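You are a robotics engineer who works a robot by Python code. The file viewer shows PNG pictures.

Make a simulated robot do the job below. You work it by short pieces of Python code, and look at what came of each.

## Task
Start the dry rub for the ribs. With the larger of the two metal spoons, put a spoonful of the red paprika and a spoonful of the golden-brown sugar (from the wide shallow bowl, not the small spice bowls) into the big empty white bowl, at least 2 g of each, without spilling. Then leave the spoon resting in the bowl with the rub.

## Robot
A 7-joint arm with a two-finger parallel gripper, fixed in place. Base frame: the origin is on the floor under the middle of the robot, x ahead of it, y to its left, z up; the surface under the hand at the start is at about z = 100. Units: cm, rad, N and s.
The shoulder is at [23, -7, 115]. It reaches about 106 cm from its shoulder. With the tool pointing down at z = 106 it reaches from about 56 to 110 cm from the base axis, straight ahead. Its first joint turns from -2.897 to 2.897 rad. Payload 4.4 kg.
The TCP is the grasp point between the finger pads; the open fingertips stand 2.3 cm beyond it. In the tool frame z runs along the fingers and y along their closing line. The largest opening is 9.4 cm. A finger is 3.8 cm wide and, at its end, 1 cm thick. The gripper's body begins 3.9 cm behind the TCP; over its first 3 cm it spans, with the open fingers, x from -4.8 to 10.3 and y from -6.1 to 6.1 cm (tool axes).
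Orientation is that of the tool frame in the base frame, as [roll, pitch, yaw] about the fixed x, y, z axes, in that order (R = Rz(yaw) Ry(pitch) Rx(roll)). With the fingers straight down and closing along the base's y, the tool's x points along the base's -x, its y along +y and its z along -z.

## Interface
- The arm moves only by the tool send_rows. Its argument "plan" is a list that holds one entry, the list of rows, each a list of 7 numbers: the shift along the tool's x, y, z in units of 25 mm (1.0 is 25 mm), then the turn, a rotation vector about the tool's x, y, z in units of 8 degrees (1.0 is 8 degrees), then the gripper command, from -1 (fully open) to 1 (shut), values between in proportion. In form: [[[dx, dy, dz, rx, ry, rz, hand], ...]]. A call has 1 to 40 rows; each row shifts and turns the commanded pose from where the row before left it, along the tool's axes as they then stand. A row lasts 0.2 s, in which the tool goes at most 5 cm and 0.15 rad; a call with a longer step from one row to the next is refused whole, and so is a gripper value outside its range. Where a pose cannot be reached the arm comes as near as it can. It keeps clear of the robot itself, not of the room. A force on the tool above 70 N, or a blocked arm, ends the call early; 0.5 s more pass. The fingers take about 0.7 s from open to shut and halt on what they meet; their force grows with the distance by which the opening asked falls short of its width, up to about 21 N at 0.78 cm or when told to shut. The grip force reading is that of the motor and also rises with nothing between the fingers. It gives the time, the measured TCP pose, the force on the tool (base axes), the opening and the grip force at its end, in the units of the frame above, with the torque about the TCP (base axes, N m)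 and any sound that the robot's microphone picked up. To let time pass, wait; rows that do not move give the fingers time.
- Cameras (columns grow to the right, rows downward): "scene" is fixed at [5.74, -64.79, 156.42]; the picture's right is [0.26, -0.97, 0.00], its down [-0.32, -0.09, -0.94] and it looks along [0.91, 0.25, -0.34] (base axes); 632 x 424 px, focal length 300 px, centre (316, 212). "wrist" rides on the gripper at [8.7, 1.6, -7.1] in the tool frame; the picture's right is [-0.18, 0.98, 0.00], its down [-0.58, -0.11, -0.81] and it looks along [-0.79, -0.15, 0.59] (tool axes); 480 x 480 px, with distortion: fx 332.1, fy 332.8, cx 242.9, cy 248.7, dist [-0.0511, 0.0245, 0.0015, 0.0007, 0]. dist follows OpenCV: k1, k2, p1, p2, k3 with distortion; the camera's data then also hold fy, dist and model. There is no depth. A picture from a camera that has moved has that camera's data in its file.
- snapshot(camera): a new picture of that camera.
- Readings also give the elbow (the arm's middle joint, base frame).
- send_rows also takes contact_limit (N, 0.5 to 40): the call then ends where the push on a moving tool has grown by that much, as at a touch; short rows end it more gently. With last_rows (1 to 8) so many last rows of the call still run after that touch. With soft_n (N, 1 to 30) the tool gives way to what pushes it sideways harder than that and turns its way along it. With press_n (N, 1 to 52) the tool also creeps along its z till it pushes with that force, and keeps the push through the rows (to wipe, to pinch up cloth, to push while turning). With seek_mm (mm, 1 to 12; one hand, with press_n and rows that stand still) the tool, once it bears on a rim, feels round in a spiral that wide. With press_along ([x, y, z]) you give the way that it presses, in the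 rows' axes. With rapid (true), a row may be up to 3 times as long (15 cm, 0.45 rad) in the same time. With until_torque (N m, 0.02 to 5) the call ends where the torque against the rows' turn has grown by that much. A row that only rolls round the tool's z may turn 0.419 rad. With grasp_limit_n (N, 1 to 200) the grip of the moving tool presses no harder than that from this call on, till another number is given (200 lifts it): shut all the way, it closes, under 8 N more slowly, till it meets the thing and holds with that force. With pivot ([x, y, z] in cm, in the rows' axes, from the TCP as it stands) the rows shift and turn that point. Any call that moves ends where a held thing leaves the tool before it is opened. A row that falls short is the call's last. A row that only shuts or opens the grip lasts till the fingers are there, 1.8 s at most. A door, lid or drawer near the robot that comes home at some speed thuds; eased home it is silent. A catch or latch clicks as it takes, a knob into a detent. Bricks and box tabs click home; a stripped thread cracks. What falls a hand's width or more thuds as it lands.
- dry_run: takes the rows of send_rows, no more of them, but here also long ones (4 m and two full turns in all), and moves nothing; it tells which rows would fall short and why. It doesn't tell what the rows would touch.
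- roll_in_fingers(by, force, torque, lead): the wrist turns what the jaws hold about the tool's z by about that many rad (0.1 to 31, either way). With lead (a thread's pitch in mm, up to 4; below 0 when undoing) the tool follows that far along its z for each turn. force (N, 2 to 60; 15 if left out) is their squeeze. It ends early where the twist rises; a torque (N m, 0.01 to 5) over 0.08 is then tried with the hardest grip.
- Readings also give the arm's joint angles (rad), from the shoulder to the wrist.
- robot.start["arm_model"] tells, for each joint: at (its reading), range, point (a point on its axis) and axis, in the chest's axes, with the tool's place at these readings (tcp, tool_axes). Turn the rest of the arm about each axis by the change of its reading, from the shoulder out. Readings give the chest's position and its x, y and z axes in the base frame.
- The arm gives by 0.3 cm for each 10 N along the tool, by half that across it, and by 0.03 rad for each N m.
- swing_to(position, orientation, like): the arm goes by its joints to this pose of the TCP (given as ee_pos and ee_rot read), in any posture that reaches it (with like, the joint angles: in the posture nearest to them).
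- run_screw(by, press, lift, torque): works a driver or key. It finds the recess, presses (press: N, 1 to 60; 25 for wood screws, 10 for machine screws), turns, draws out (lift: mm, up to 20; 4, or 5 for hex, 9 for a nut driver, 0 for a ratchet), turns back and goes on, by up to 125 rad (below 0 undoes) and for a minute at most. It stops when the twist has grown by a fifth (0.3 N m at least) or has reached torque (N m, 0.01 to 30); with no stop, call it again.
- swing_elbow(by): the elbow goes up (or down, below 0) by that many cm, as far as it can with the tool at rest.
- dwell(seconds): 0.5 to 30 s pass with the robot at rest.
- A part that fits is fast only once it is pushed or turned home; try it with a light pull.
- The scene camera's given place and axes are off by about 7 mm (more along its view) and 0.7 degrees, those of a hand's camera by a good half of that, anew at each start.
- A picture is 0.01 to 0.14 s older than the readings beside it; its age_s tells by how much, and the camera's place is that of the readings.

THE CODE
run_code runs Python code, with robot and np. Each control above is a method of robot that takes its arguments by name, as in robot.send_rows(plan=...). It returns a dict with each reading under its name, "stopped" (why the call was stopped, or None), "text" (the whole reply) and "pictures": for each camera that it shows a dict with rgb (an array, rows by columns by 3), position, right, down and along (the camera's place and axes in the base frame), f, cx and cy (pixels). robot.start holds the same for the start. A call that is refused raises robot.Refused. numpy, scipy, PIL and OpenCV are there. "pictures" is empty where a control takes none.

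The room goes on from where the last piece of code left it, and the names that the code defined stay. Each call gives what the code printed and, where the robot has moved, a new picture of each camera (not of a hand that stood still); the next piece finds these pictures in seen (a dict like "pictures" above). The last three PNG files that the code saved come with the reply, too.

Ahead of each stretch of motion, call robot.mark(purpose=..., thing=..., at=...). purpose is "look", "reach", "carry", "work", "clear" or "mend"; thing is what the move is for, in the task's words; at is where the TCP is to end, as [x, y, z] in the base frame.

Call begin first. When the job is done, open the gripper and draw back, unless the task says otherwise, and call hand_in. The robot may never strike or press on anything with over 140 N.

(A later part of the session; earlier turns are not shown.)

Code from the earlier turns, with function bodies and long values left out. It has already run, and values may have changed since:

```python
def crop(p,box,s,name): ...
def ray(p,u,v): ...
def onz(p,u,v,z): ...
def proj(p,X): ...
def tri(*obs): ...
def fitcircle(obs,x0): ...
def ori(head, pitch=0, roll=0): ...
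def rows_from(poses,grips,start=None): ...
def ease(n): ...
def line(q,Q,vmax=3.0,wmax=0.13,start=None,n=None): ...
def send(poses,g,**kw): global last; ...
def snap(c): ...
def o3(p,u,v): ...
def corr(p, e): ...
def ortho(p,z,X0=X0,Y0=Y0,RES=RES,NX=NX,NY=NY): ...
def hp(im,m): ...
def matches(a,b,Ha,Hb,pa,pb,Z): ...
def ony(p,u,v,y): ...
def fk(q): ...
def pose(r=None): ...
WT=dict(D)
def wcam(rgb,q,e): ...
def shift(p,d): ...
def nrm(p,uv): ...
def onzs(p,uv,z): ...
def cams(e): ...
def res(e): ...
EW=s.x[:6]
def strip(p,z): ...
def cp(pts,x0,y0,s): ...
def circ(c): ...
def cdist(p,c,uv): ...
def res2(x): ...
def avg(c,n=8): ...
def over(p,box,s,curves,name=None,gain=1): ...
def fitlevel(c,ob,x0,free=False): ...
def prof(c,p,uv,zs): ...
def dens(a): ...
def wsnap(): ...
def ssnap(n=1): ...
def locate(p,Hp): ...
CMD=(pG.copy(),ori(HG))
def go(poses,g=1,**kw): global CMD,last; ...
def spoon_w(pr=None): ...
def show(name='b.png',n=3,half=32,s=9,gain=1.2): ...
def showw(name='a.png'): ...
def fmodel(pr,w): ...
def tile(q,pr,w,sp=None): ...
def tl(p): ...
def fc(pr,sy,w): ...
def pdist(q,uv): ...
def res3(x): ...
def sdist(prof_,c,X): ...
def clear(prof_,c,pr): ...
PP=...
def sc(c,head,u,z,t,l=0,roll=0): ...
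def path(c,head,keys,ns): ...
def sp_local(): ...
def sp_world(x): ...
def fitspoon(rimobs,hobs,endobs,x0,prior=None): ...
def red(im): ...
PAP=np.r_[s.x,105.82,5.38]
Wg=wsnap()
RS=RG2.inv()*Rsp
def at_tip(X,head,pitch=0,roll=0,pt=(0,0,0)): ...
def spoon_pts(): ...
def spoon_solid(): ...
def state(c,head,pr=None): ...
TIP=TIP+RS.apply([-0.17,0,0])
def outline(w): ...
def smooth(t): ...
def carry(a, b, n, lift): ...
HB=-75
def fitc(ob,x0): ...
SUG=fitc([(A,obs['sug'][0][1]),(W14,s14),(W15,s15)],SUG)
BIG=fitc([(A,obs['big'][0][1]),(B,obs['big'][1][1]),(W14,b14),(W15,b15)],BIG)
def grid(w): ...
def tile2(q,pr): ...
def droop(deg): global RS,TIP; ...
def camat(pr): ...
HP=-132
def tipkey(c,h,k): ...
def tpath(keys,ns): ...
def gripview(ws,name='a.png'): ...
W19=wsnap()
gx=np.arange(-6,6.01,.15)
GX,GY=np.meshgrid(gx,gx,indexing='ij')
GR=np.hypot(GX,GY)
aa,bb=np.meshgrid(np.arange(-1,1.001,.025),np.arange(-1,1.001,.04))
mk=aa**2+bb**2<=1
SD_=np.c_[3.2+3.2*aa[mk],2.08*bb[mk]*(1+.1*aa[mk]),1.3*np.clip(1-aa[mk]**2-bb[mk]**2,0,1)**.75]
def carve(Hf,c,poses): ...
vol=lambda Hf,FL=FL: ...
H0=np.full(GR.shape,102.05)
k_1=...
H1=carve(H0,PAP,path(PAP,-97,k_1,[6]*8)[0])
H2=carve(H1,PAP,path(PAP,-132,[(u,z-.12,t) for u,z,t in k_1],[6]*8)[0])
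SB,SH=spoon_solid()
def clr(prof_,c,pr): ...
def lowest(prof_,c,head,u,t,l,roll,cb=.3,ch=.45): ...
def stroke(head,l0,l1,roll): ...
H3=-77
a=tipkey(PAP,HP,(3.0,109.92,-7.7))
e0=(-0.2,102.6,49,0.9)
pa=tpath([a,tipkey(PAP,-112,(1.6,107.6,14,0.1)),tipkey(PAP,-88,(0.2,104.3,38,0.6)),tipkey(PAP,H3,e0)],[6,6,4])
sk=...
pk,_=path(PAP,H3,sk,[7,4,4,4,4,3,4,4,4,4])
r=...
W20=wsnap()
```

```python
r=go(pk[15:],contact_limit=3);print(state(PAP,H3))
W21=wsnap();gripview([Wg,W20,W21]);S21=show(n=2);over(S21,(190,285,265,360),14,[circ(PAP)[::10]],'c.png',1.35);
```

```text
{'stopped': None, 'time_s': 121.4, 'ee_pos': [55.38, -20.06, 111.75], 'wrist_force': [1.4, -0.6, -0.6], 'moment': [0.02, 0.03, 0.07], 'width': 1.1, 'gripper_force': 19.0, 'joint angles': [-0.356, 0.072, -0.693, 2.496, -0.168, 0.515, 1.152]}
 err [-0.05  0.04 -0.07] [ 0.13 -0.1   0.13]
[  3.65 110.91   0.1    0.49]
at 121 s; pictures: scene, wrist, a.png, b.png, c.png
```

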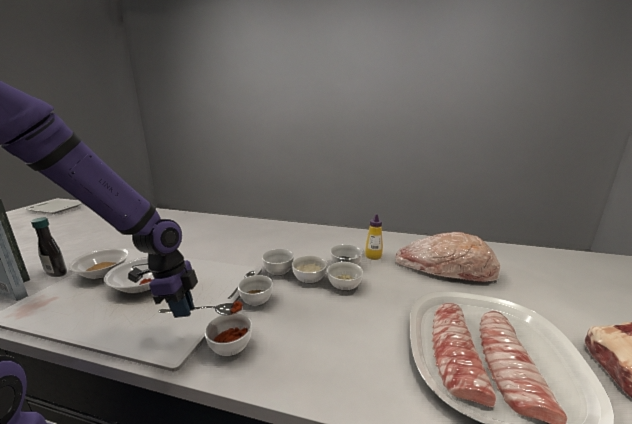

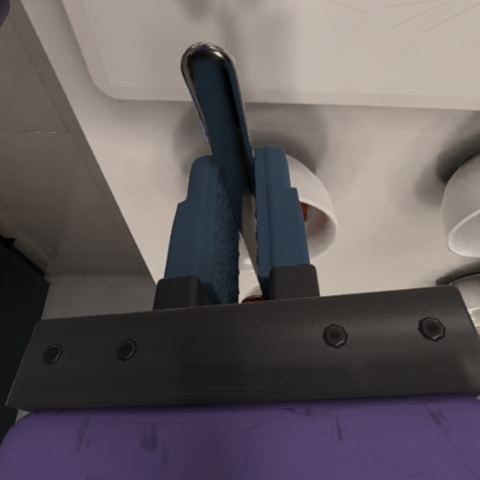

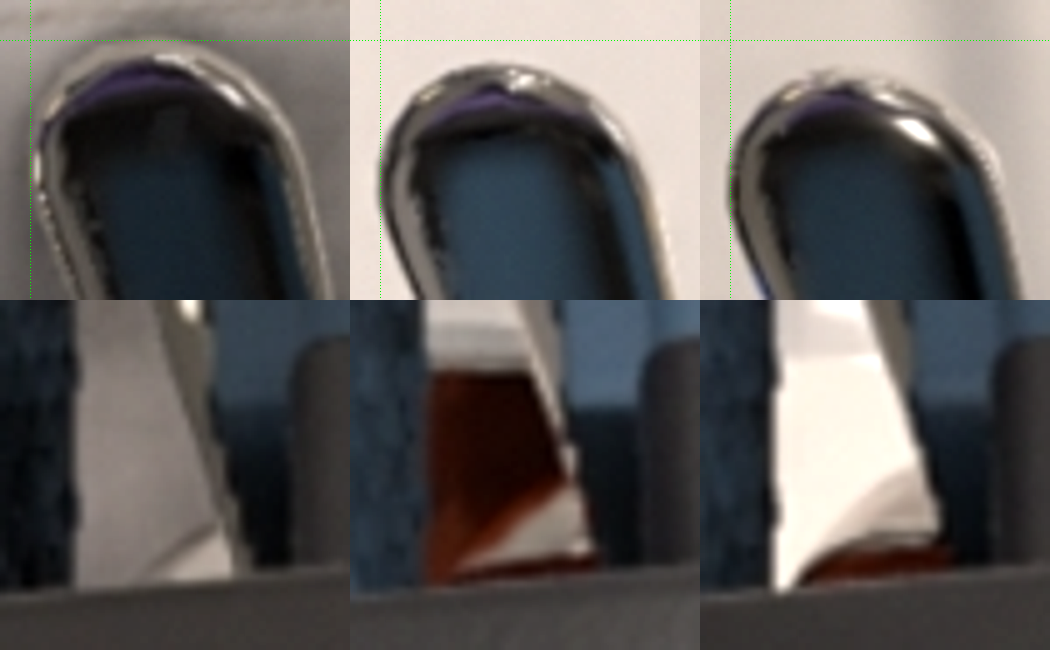

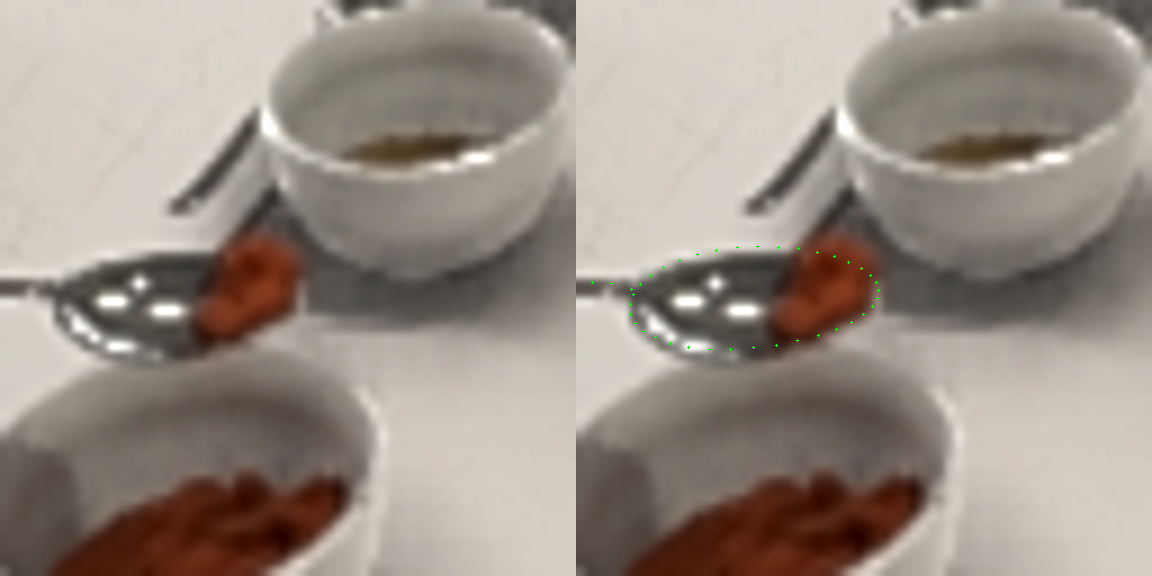

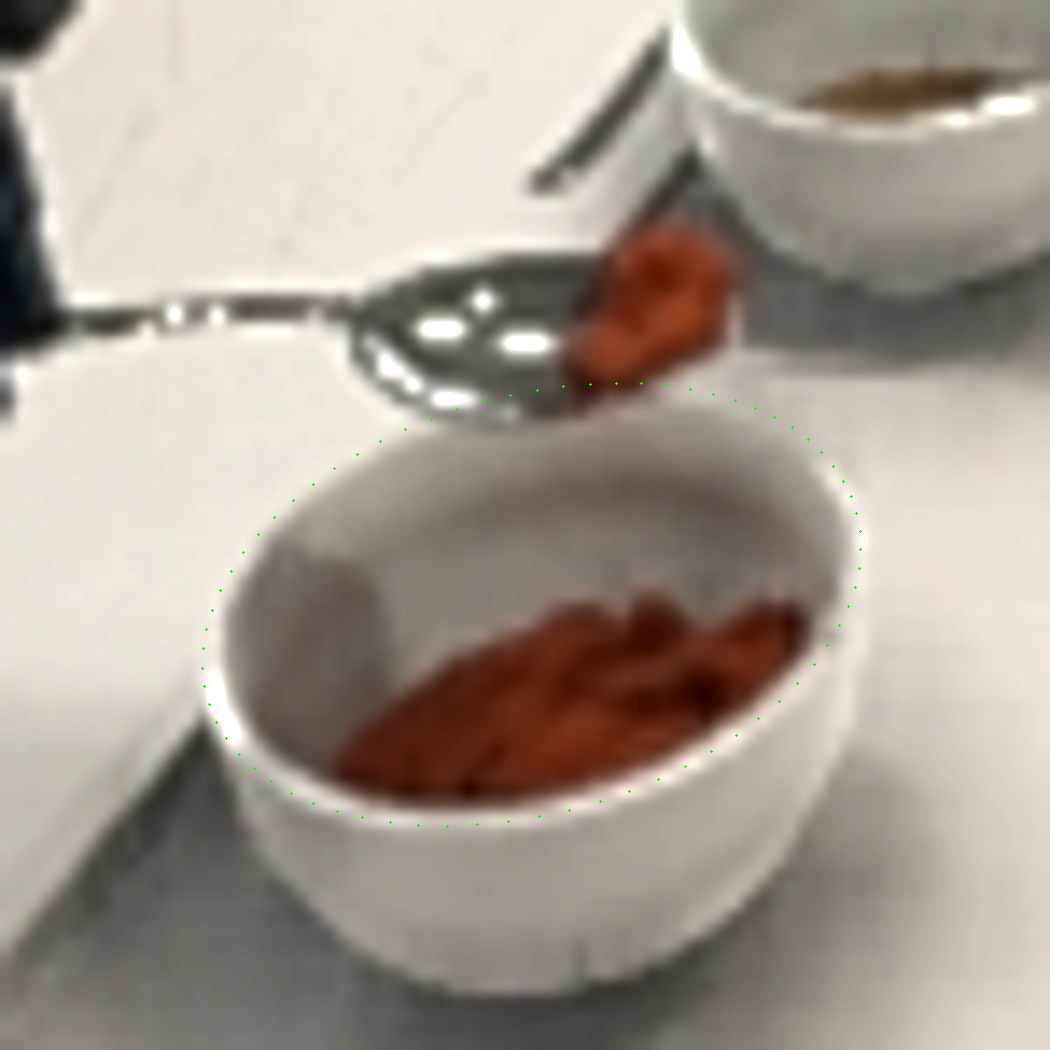

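```python
droop(0.5)
BP=[(0,101.75),(3.9,101.75),(5.46,102.72),(6.6,103.6),(7.5,104.6),(8.2,105.6),(8.7,106.55),(9.45,106.55)]
s0=state(PAP,H3,CMD);a=np.r_[CMD[0]+CMD[1].apply(TIP),H3,s0[2]];b=tipkey(BIG,HB,(1.5,112.2,-7))
n=30;ps=[]
for t in np.arange(1,n+1)/n:
    s=smooth(t);k=a+(b-a)*s;e=smooth(min(1,t/.3));k[4]=a[4]+(b[4]-a[4])*e;k[2]=a[2]+3.0*e+(b[2]-a[2]-3.0)*s
    ps.append(at_tip(k[:3],k[3],k[4]))
print([min(clear(BP,BIG,x)+clear(PP,PAP,x)) for x in ps])
dr=robot.dry_run(plan=[rows_from(ps,1,start=CMD)])['text'];print(dr)
if 'every row' in dr:
    robot.mark(purpose='carry',thing='the spoonful of red paprika, to the big white bowl',at=ps[-1][0].round(1).tolist())
    r=go(ps);print(state(BIG,HB))
    S22=show(n=2);over(S22,(100,240,290,375),7,[],'c.png',1.25)
```

```text
[-13.84702427  -0.03072882   2.99542815]
[4.73, 4.85, 5.12, 5.53, 5.76, 5.9, 5.96, 6.02, 6.18, 6.7, 7.68, 8.86, 6.91, 5.13, 3.3, 2.57, 2.47, 2.38, 2.29, 2.2, 2.12, 2.05, 2.24, 2.49, 2.69, 2.83, 2.92, 2.98, 2.99, 3.0]
every row is in reach
{'stopped': None, 'time_s': 128.2, 'ee_pos': [69.1, 21.59, 111.15], 'wrist_force': [-0.9, -0.3, 0.7], 'moment': [0.07, 0.02, -0.03], 'width': 1.1, 'gripper_force': 18.8, 'joint angles': [-0.908, 0.471, -0.337, 1.925, -0.152, 0.867, 2.012]}
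 err [-0.17 -0.04 -0.1 ] [ 0.22 -0.19  0.06]
[  1.5  112.06  -6.84  -0.16]
at 128 s; pictures: scene, wrist, b.png, c.png
```

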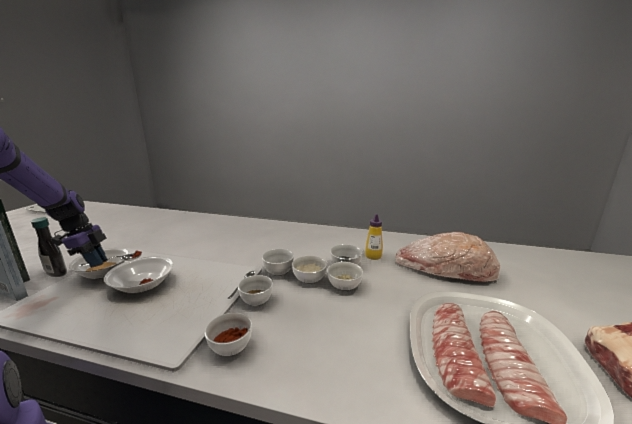

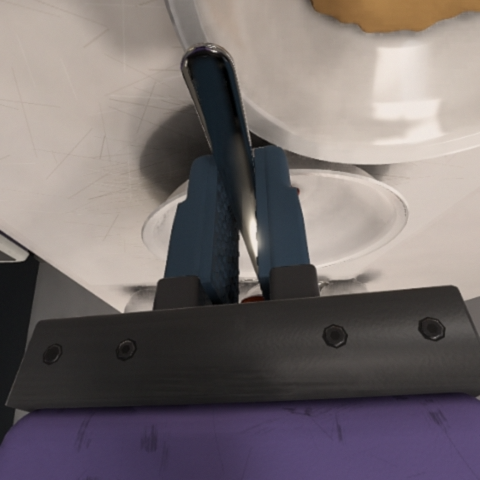

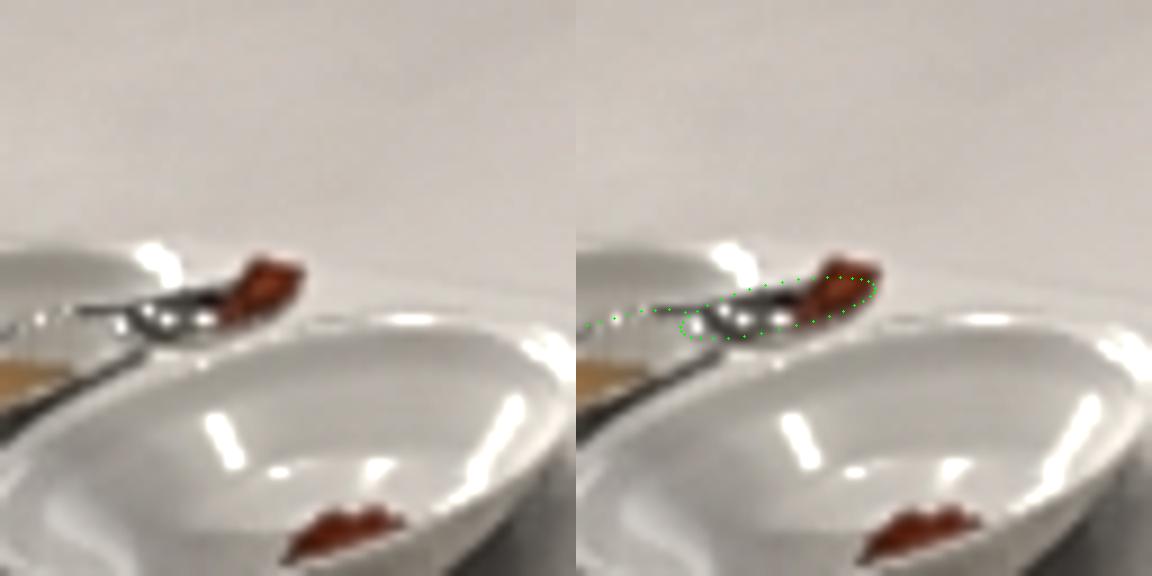

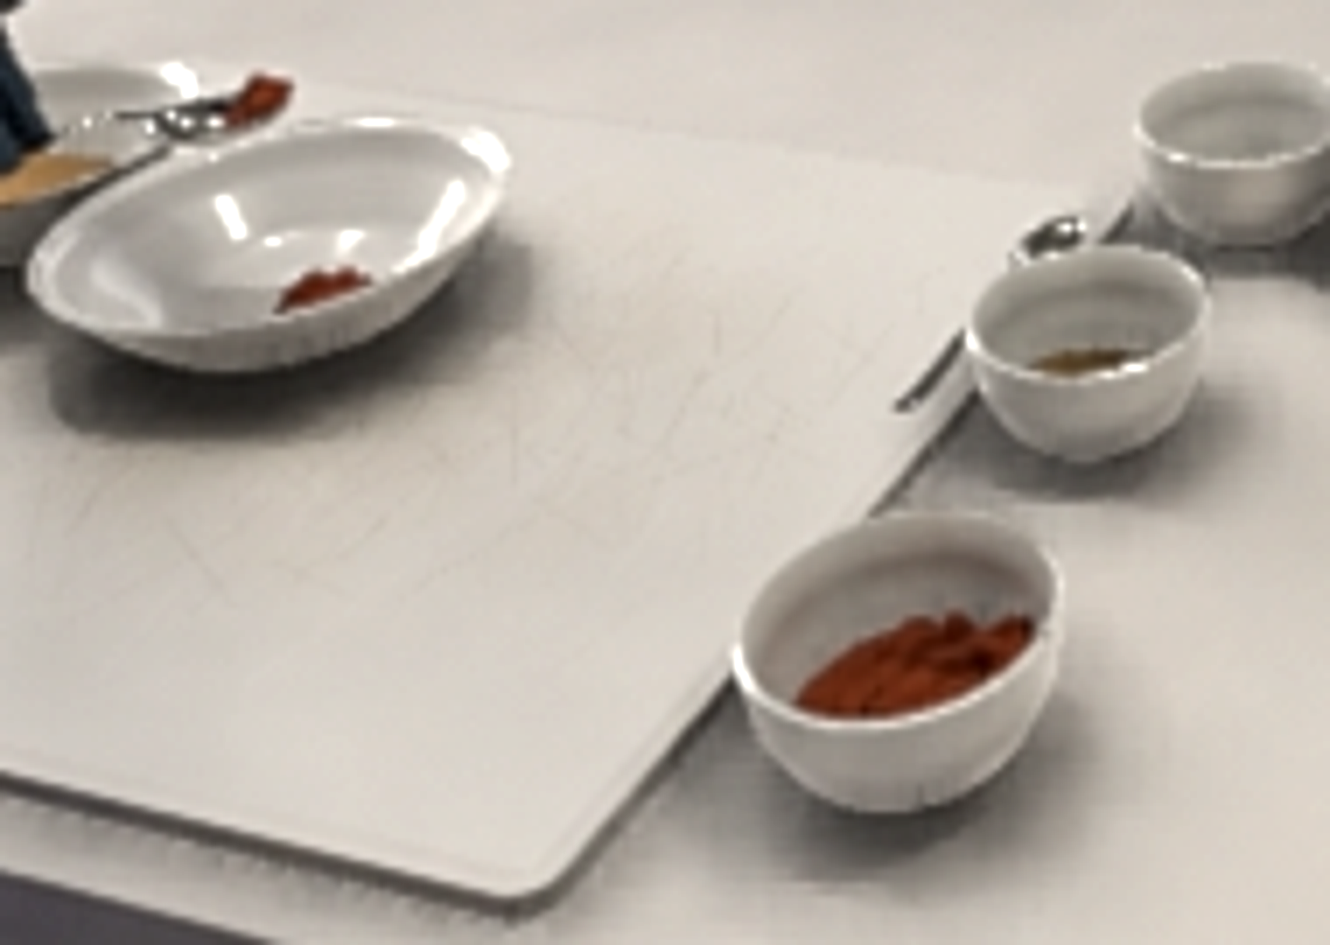

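```python
dk=[(1.5,112.2,-7,0),(1.3,108,13,0.3),(0.3,104.3,34,0.7),(-1.0,103.3,59,1),(-1.8,103.4,87,1)]
pd_,_=path(BIG,HB,dk,[5,5,5,6]);print([min(clear(BP,BIG,x)) for x in pd_])
robot.mark(purpose='work',thing='tip the red paprika into the big white bowl',at=pd_[-1][0].round(1).tolist())
r=go(pd_);print(state(BIG,HB))
W23=wsnap();gripview([Wg,W21,W23]);S23=show(n=3)
```

```text
[2.97, 2.97, 3.0, 3.04, 3.08, 3.08, 3.03, 3.02, 2.8, 2.41, 2.16, 1.92, 1.72, 1.59, 1.55, 1.55, 1.55, 1.56, 1.58, 1.61, 1.65]
{'stopped': None, 'time_s': 132.9, 'ee_pos': [72.96, 11.37, 117.37], 'wrist_force': [0.5, -0.8, -0.6], 'moment': [-0.02, -0.01, 0.02], 'width': 1.09, 'gripper_force': 18.6, 'joint angles': [0.136, 0.543, 0.213, 2.002, 1.203, 1.428, 0.627]}
 err [-0.16  0.05 -0.16] [-0.29  0.2  -0.01]
[ -1.83 103.24  86.76   0.79]
at 133 s; pictures: scene, wrist, a.png, b.png
```

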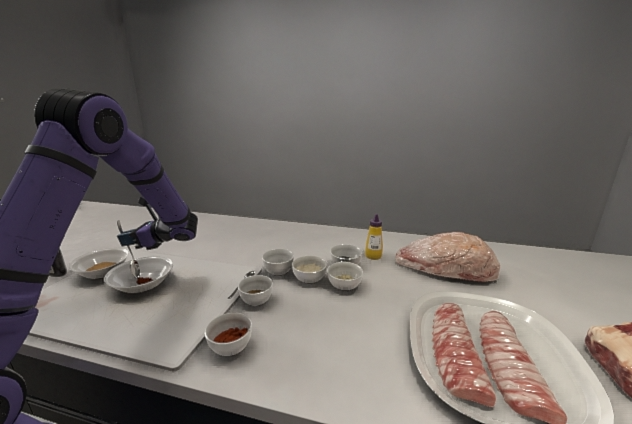

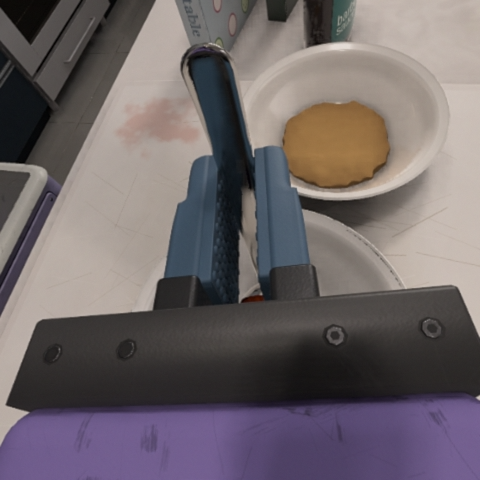

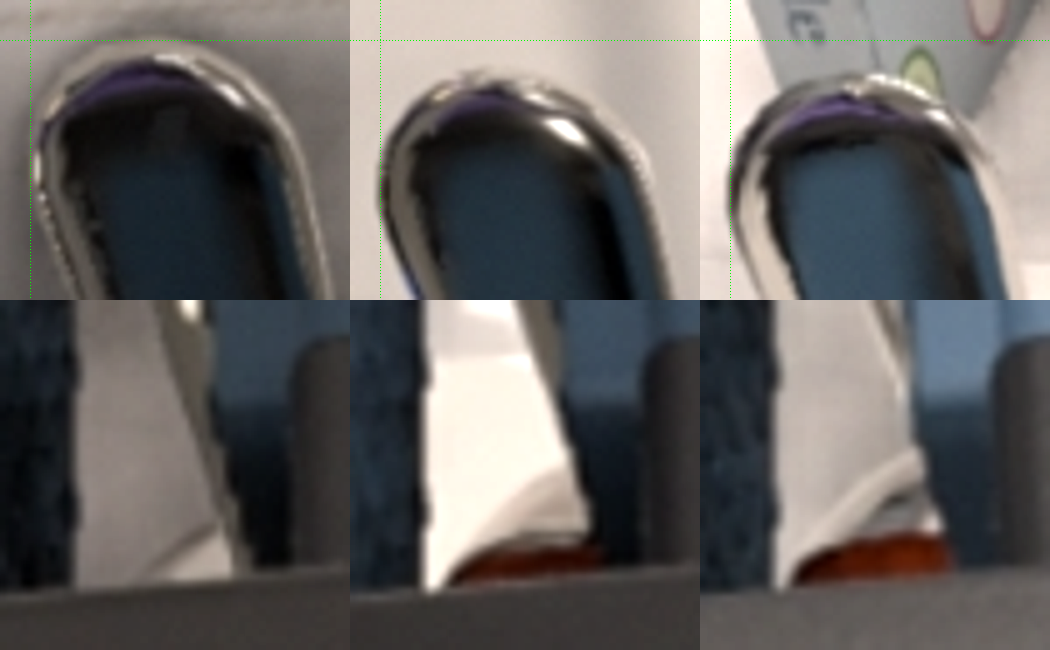

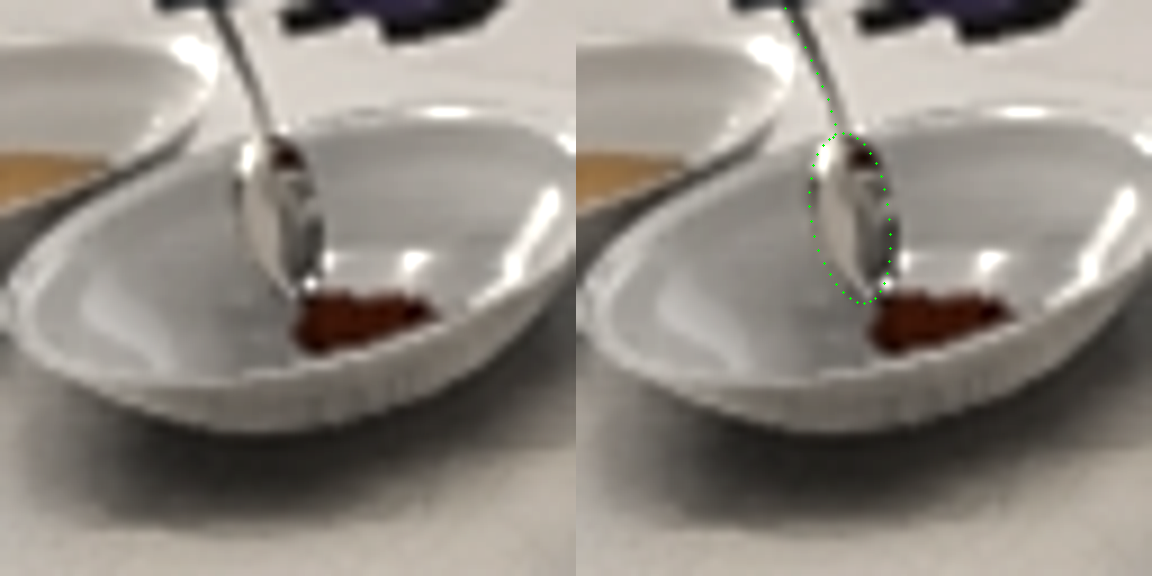

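```python
wt=corr(WT,EW)
def neckv():
    b=spoon_solid()[0];q=proj(wt,b);m=np.abs(q[:,0]-257)<4;return q[m,1].min(),proj(wt,spoon_solid()[1][0])[0]
print(neckv());droop(0.6);print(neckv(),'seen',262+150/7)
SB,SH=spoon_solid()
SP=[(0,101.78),(3.42,101.78),(4.85,102.85),(5.8,103.8),(6.6,104.9),(7.2,106),(7.6,106.8),(8.3,106.8)]
HS_=0
a=np.r_[CMD[0]+CMD[1].apply(TIP),HB,state(BIG,HB,CMD)[2]]
e0=(-2.6,104.0,56)
pa=tpath([a,a+[0.3,1.5,5.5,14,-12],[73.3,20.5,111.3,-27,60],tipkey(SUG,-5,(-2.2,108.3,56,-1.2)),tipkey(SUG,HS_,e0)],[5,7,5,5])
print([min(clear(BP,BIG,x)+clear(SP,SUG,x)) for x in pa])
sk=[e0,(-2.55,103.0,56),(-2.1,102.27,53),(-0.6,102.2,45),(1.2,102.25,36),(2.8,102.35,29),(3.7,102.55,25),(4.55,103.1,20.5),(5.3,103.95,15),(5.7,105.5,6),(5.5,108,-3),(4.5,112,-7)]
sn=[3,4,5,5,4,3,3,3,4,4,5]
pk,_=path(SUG,HS_,sk,sn);print([clear(SP,SUG,x) for x in pk])
print(np.abs(np.array(rows_from(pa+pk,1,start=CMD))).max(0),max(np.linalg.norm(r[3:6]) for r in rows_from(pa,1,start=CMD)))
print(robot.dry_run(plan=[rows_from(pa[1::2]+pk[::2],1,start=CMD)])['text'])
print(np.array([p+R.apply([10.3,0,-5]) for p,R in pa+pk]).max(0))
```

```text
(np.float64(287.0698665415209), array([196.3145865 ,  34.60463698]))
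[-13.82894125  -0.03072882   3.15814301]
(np.float64(285.3575000317337), array([196.17807779,  35.57678397])) seen 283.42857142857144
[3.02, 4.32, 4.87, 4.93, 4.94, 4.8, 4.6, 4.41, 4.35, 4.49, 4.45, 4.5, 4.46, 4.47, 4.56, 4.4, 3.96, 3.46, 2.93, 2.41, 1.93, 1.46]
[[1.29, 2.42, 6.29], [1.11, 2.17, 5.97], [0.97, 2.0, 5.7], [0.83, 1.86, 5.43], [0.72, 1.76, 5.13], [0.56, 1.7, 4.85], [0.47, 1.69, 4.64], [0.44, 1.73, 4.45], [0.42, 1.81, 4.21], [0.4, 1.89, 3.93], [0.39, 1.89, 3.63], [0.37, 1.84, 3.33], [0.37, 1.78, 3.03], [0.36, 1.71, 2.71], [0.36, 1.63, 2.37], [0.36, 1.53, 2.02], [0.35, 1.41, 1.66], [0.34, 1.27, 1.28], [0.34, 1.12, 0.89], [0.35, 0.96, 0.51], [0.35, 0.8, 0.22], [0.37, 0.67, -0.01], [0.41, 0.55, -0.19], [0.45, 0.43, -0.33], [0.38, 0.34, -0.4], [0.36, 0.27, -0.46], [0.37, 0.19, -0.54], [0.37, 0.1, -0.6], [0.38, 0.01, -0.73], [0.46, -0.1, -0.83], [0.57, -0.24, -0.83], [0.68, -0.4, -1.1], [0.84, -0.56, -1.12], [1.08, -0.67, -1.14], [1.35, -0.74, -1.3], [1.68, -0.75, -1.3], [2.04, -0.63, -1.25], [2.41, -0.33, -0.99], [2.89, 0.11, -0.66], [3.5, 0.62, -0.04], [4.21, 1.24, 0.47], [4.97, 1.97, 1.2], [5.82, 2.83, 2.06]]
[0.597926   0.31728343 0.46104011 0.54972569 0.32309261 0.43975863
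 1.        ] 0.7254635960161611
every row is in reach
[ 73.50285134  27.9902978  135.2785399 ]
at 133 s; pictures: scene, wrist
```

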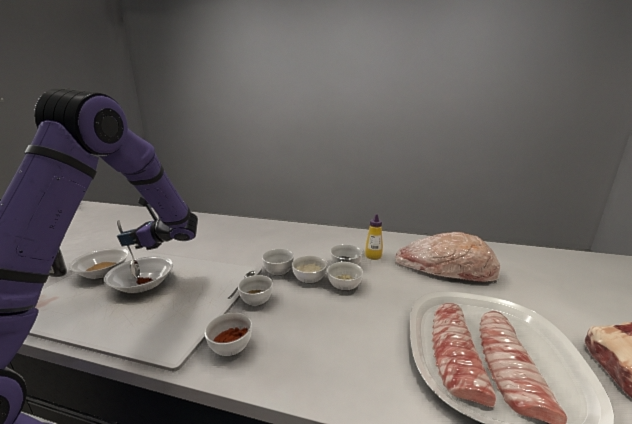

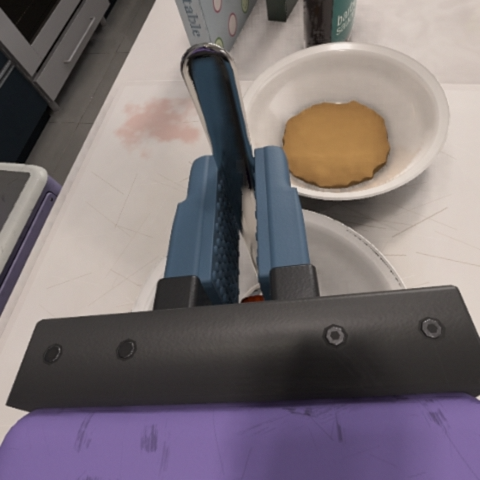

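```python
def minpitch(u,z,t):
    while min(clear(SP,SUG,sc(SUG,HS_,u,z,t))[1:])<0.55: t+=.5
    return t
sk=[e0,(-2.55,103.0,56),(-2.1,102.25,53),(-0.6,102.17,45),(1.2,102.2,37),(2.8,102.27,29),(3.7,102.48,25),(4.58,103.08,20.5),(5.35,103.92,15),(5.7,105.6,6),(5.4,108.3,-2),(4.5,112,-6)]
sk=[(u,z,minpitch(u,z,t)) for u,z,t in sk];print(sk)
pk,_=path(SUG,HS_,sk,sn);print(np.array([clear(SP,SUG,x) for x in pk]).T)
dr=robot.dry_run(plan=[rows_from(pa[1::2]+pk[::2],1,start=CMD)])['text'];print(dr)
if 'every row' in dr:
    robot.mark(purpose='carry',thing='the larger metal spoon, to the golden-brown sugar',at=pa[-1][0].round(1).tolist())
    r=go(pa);print(state(SUG,HS_))
    W24=wsnap();gripview([Wg,W23,W24]);S24=show(n=2)
    over(W24,(0,120,480,330),3,[circ(SUG)[::6]],'c.png',1.1)
```

```text
[(-2.6, 104.0, 56), (-2.55, 103.0, 56), (-2.1, 102.25, 53), (-0.6, 102.17, 45), (1.2, 102.2, 37), (2.8, 102.27, 31.5), (3.7, 102.48, 30.0), (4.58, 103.08, 26.0), (5.35, 103.92, 21.5), (5.7, 105.6, 14.0), (5.4, 108.3, 3.0), (4.5, 112, -6)]
[[1.29 1.12 0.97 0.83 0.71 0.54 0.45 0.42 0.4  0.38 0.36 0.34 0.34 0.33
  0.32 0.32 0.31 0.3  0.3  0.3  0.31 0.35 0.42 0.39 0.33 0.33 0.35 0.32
  0.32 0.4  0.54 0.68 0.87 1.13 1.43 1.81 2.22 2.66 3.18 3.78 4.43 5.11
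  5.84]
 [2.42 2.17 2.   1.86 1.75 1.69 1.68 1.72 1.8  1.86 1.85 1.82 1.77 1.73
  1.67 1.61 1.54 1.45 1.34 1.25 1.22 1.26 1.35 1.42 1.44 1.42 1.39 1.39
  1.38 1.36 1.34 1.34 1.34 1.33 1.32 1.29 1.3  1.42 1.63 1.89 2.21 2.6
  3.07]
 [6.29 5.97 5.7  5.42 5.12 4.84 4.63 4.43 4.18 3.9  3.6  3.3  3.01 2.7
  2.38 2.05 1.72 1.38 1.04 0.77 0.61 0.55 0.54 0.57 0.63 0.58 0.58 0.57
  0.57 0.58 0.56 0.55 0.55 0.56 0.54 0.52 0.53 0.65 0.86 1.12 1.45 1.84
  2.3 ]]
every row is in reach
{'stopped': None, 'time_s': 138.0, 'ee_pos': [64.85, 28.17, 115.87], 'wrist_force': [-0.2, -0.2, -0.9], 'moment': [0.02, 0.01, 0.04], 'width': 1.09, 'gripper_force': 19.0, 'joint angles': [-0.323, 0.63, 0.356, 1.646, 0.269, 1.557, 0.588]}
 err [-0.28 -0.03 -0.25] [ 0.11  0.23 -0.01]
[ -2.93 103.72  56.23  -0.  ]
at 138 s; pictures: scene, wrist, a.png, b.png, c.png
```

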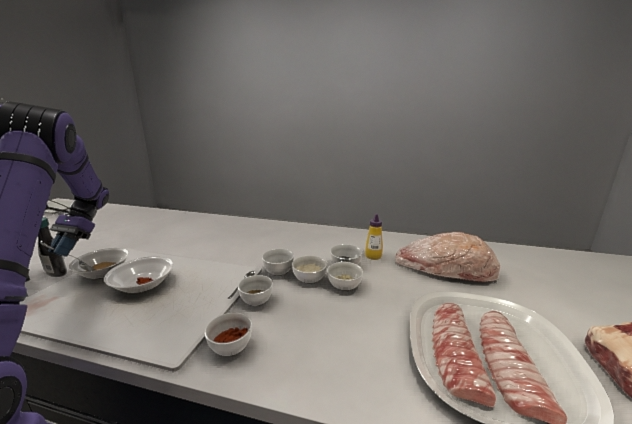

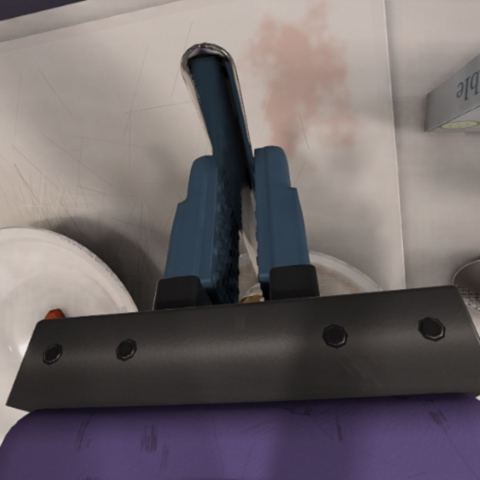

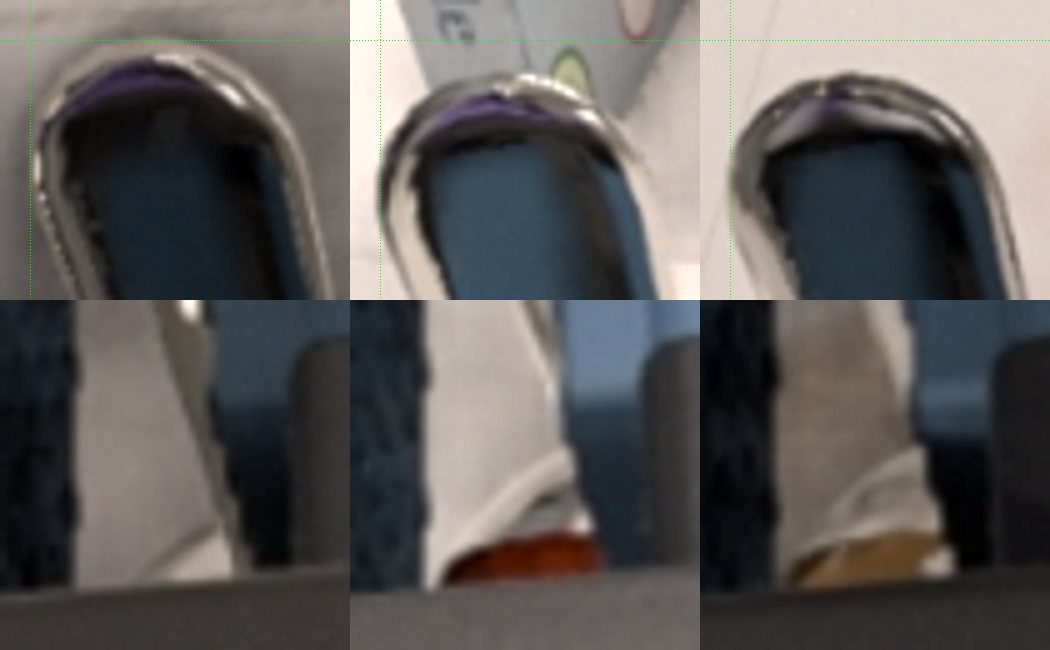

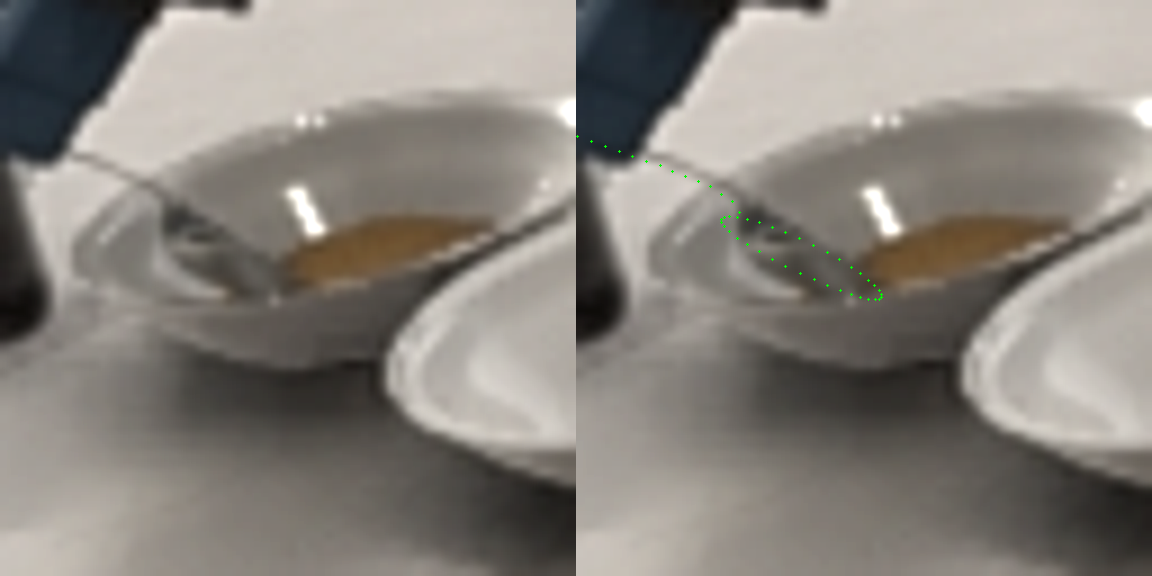

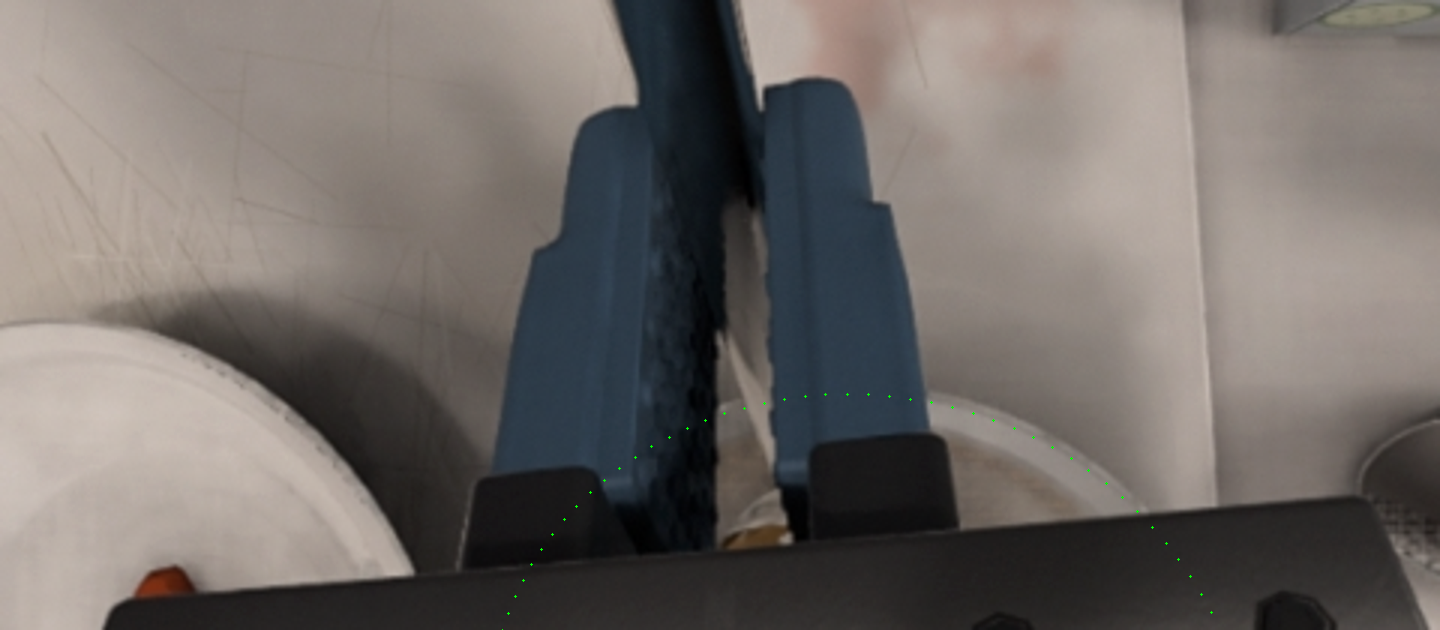

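```python
OFF=np.array([0.2,0,0.26])
robot.mark(purpose='work',thing='scoop a spoonful of the golden-brown sugar',at=pk[-1][0].round(1).tolist())
r=go([(p+OFF*min(1,(i+1)/3),R) for i,(p,R) in enumerate(pk[:12])],contact_limit=2);print(state(SUG,HS_))
W25=wsnap();gripview([Wg,W24,W25]);S25=show(n=1)
```

```text
{'stopped': None, 'time_s': 140.9, 'ee_pos': [64.85, 28.08, 112.85], 'wrist_force': [0.6, -0.1, -0.1], 'moment': [0.0, 0.0, -0.02], 'width': 1.09, 'gripper_force': 19.1, 'joint angles': [-0.36, 0.599, 0.325, 1.719, 0.187, 1.349, 0.588]}
 err [-0.22 -0.03 -0.13] [-0.22  0.04  0.14]
[ -0.62 102.29  45.04  -0.05]
at 142 s; pictures: scene, wrist, a.png, b.png
```

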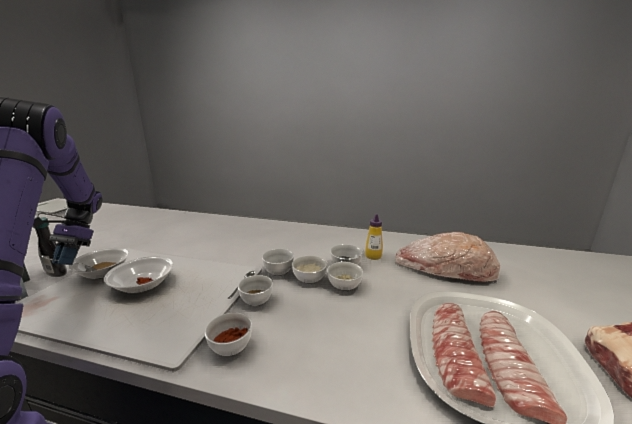

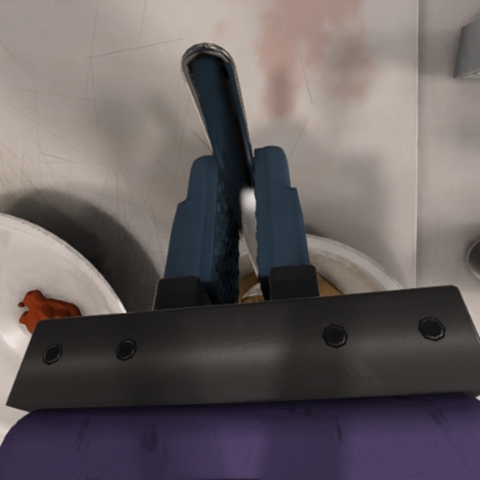

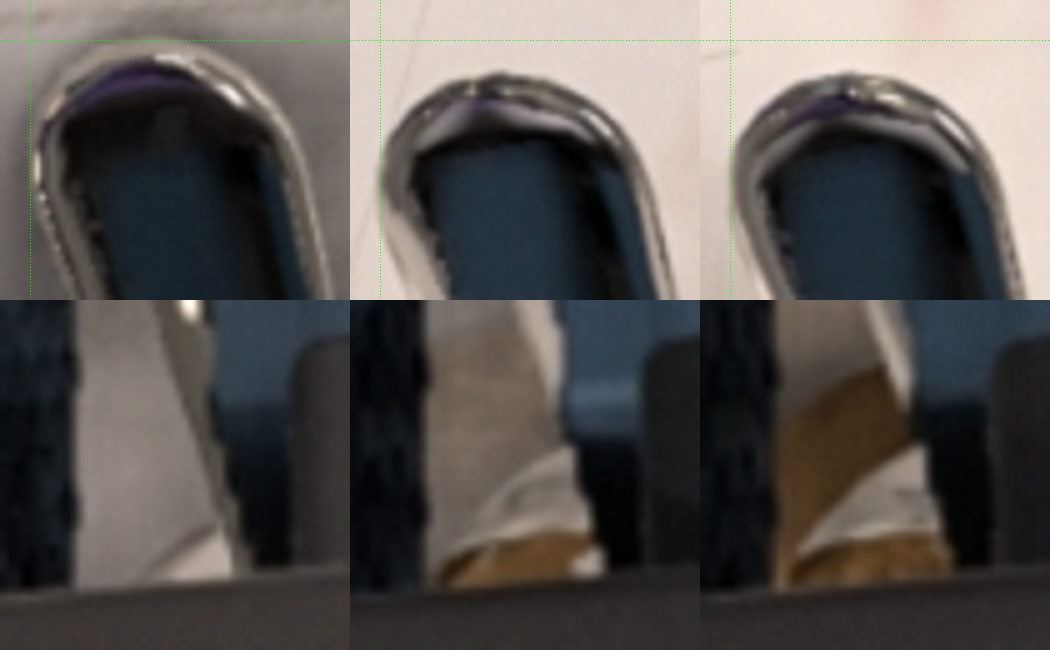

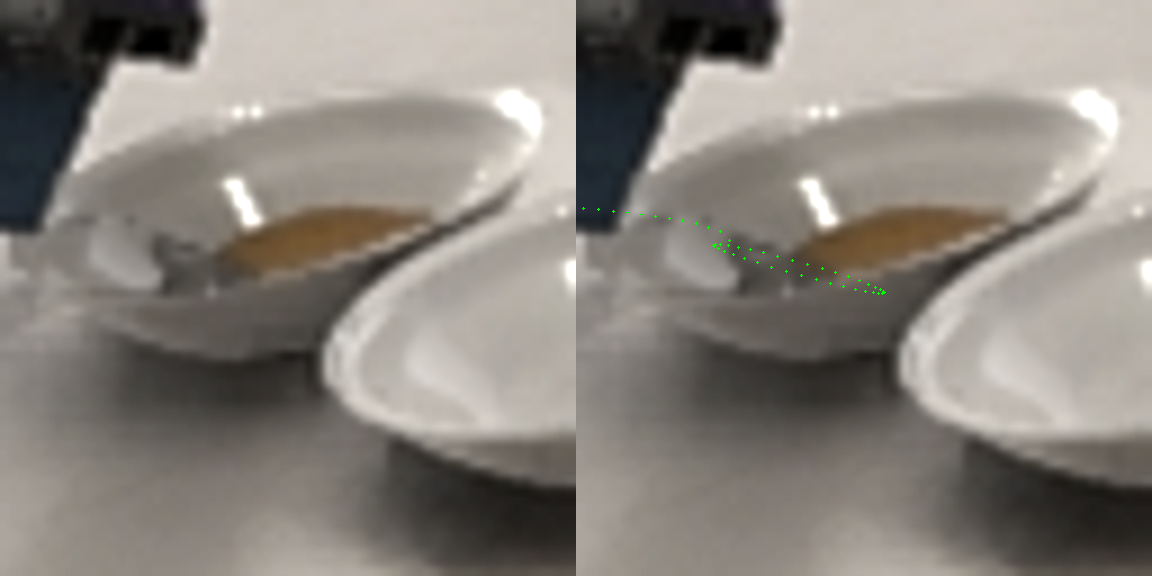

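```python
OFF2=np.array([0.2,0,0.08])
r=go([(p+OFF+(OFF2-OFF)*min(1,(i+1)/3),R) for i,(p,R) in enumerate(pk[12:24])],contact_limit=2);print(state(SUG,HS_))
W26=wsnap();gripview([Wg,W25,W26]);S26=show(n=1)
```

```text
{'stopped': None, 'time_s': 147.4, 'ee_pos': [66.91, 27.98, 110.15], 'wrist_force': [-0.4, -0.2, 0.0], 'moment': [0.02, 0.01, 0.04], 'width': 1.09, 'gripper_force': 18.6, 'joint angles': [-0.412, 0.569, 0.272, 1.778, 0.072, 1.098, 0.616]}
 err [-0.16 -0.06 -0.1 ] [-0.13  0.15  0.36]
[  3.71 102.43  30.15   0.  ]
at 148 s; pictures: scene, wrist, a.png, b.png
```

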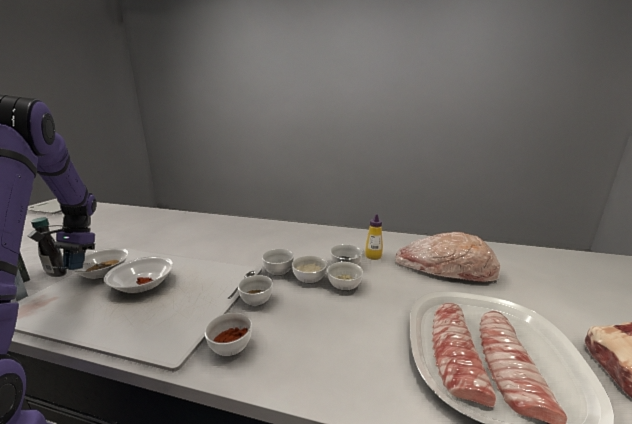

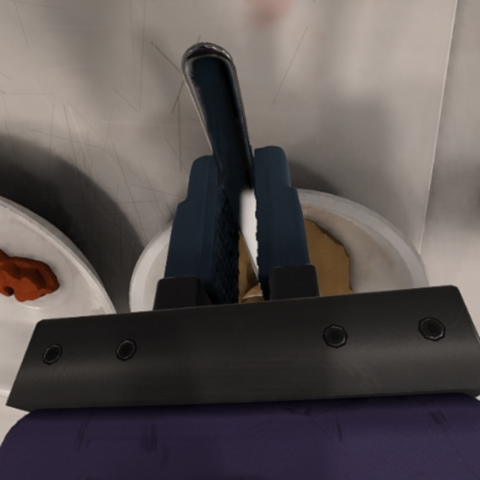

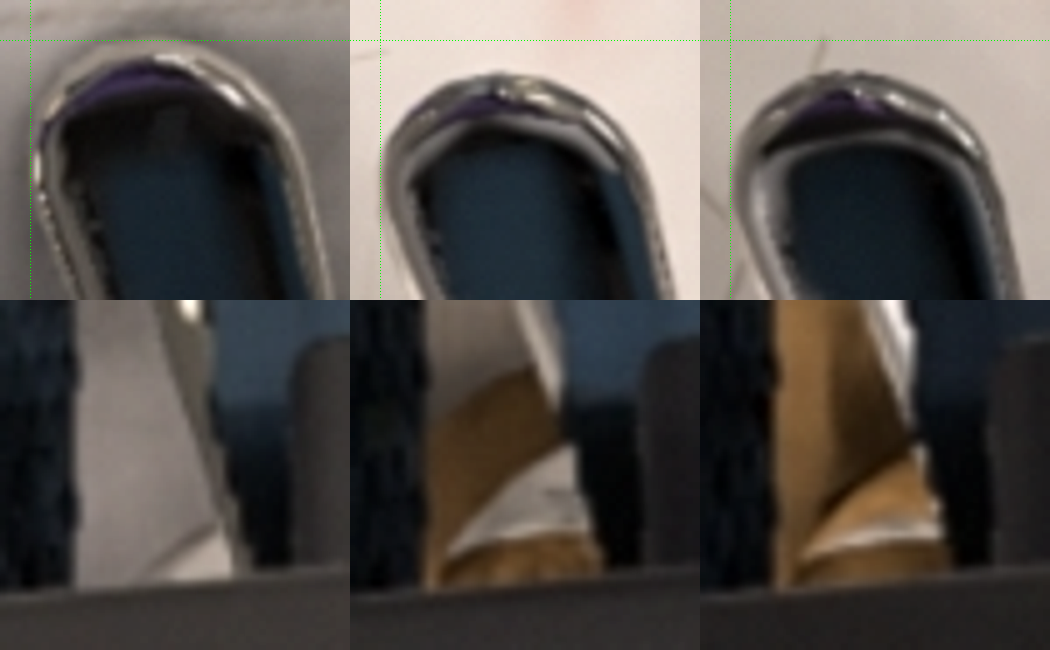

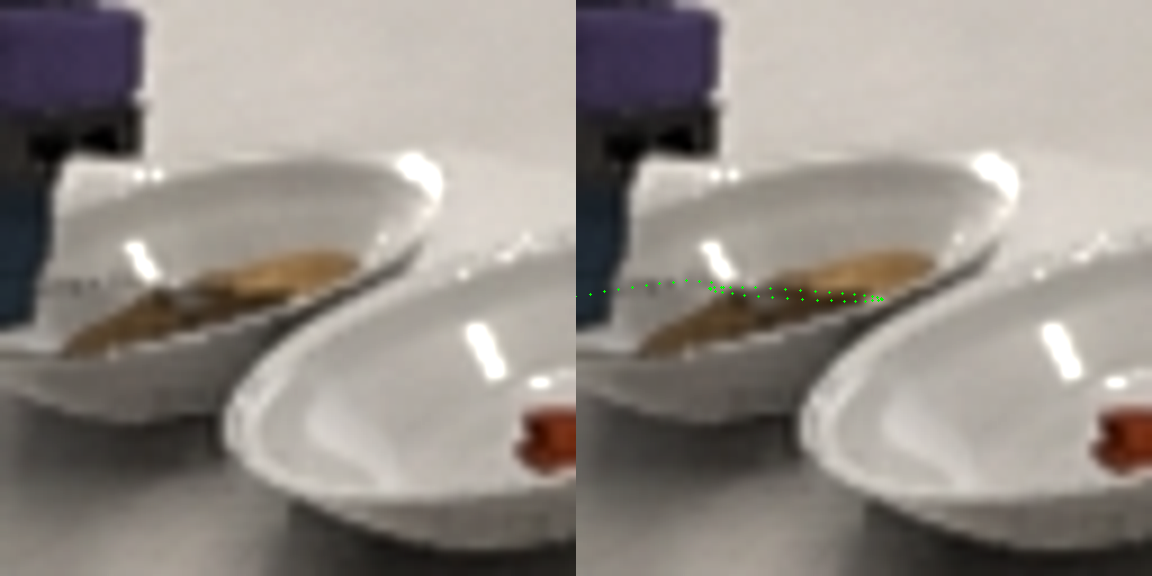

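```python
r=go([(p+OFF2,R) for (p,R) in pk[24:]],contact_limit=3);print(state(SUG,HS_))
W27=wsnap();gripview([Wg,W26,W27]);S27=show(n=3);over(S27,(65,225,145,290),14,[],'c.png',1.4);
```

```text
{'stopped': None, 'time_s': 155.4, 'ee_pos': [65.27, 28.04, 111.23], 'wrist_force': [-0.2, -0.4, 0.9], 'moment': [0.0, 0.05, -0.02], 'width': 1.09, 'gripper_force': 18.6, 'joint angles': [-0.747, 0.374, 0.007, 2.054, -0.377, 0.543, 1.054]}
 err [-0.22 -0.09 -0.16] [-0.09  0.11  0.42]
[  4.48 111.89  -5.89   0.01]
at 156 s; pictures: scene, wrist, a.png, b.png, c.png
```

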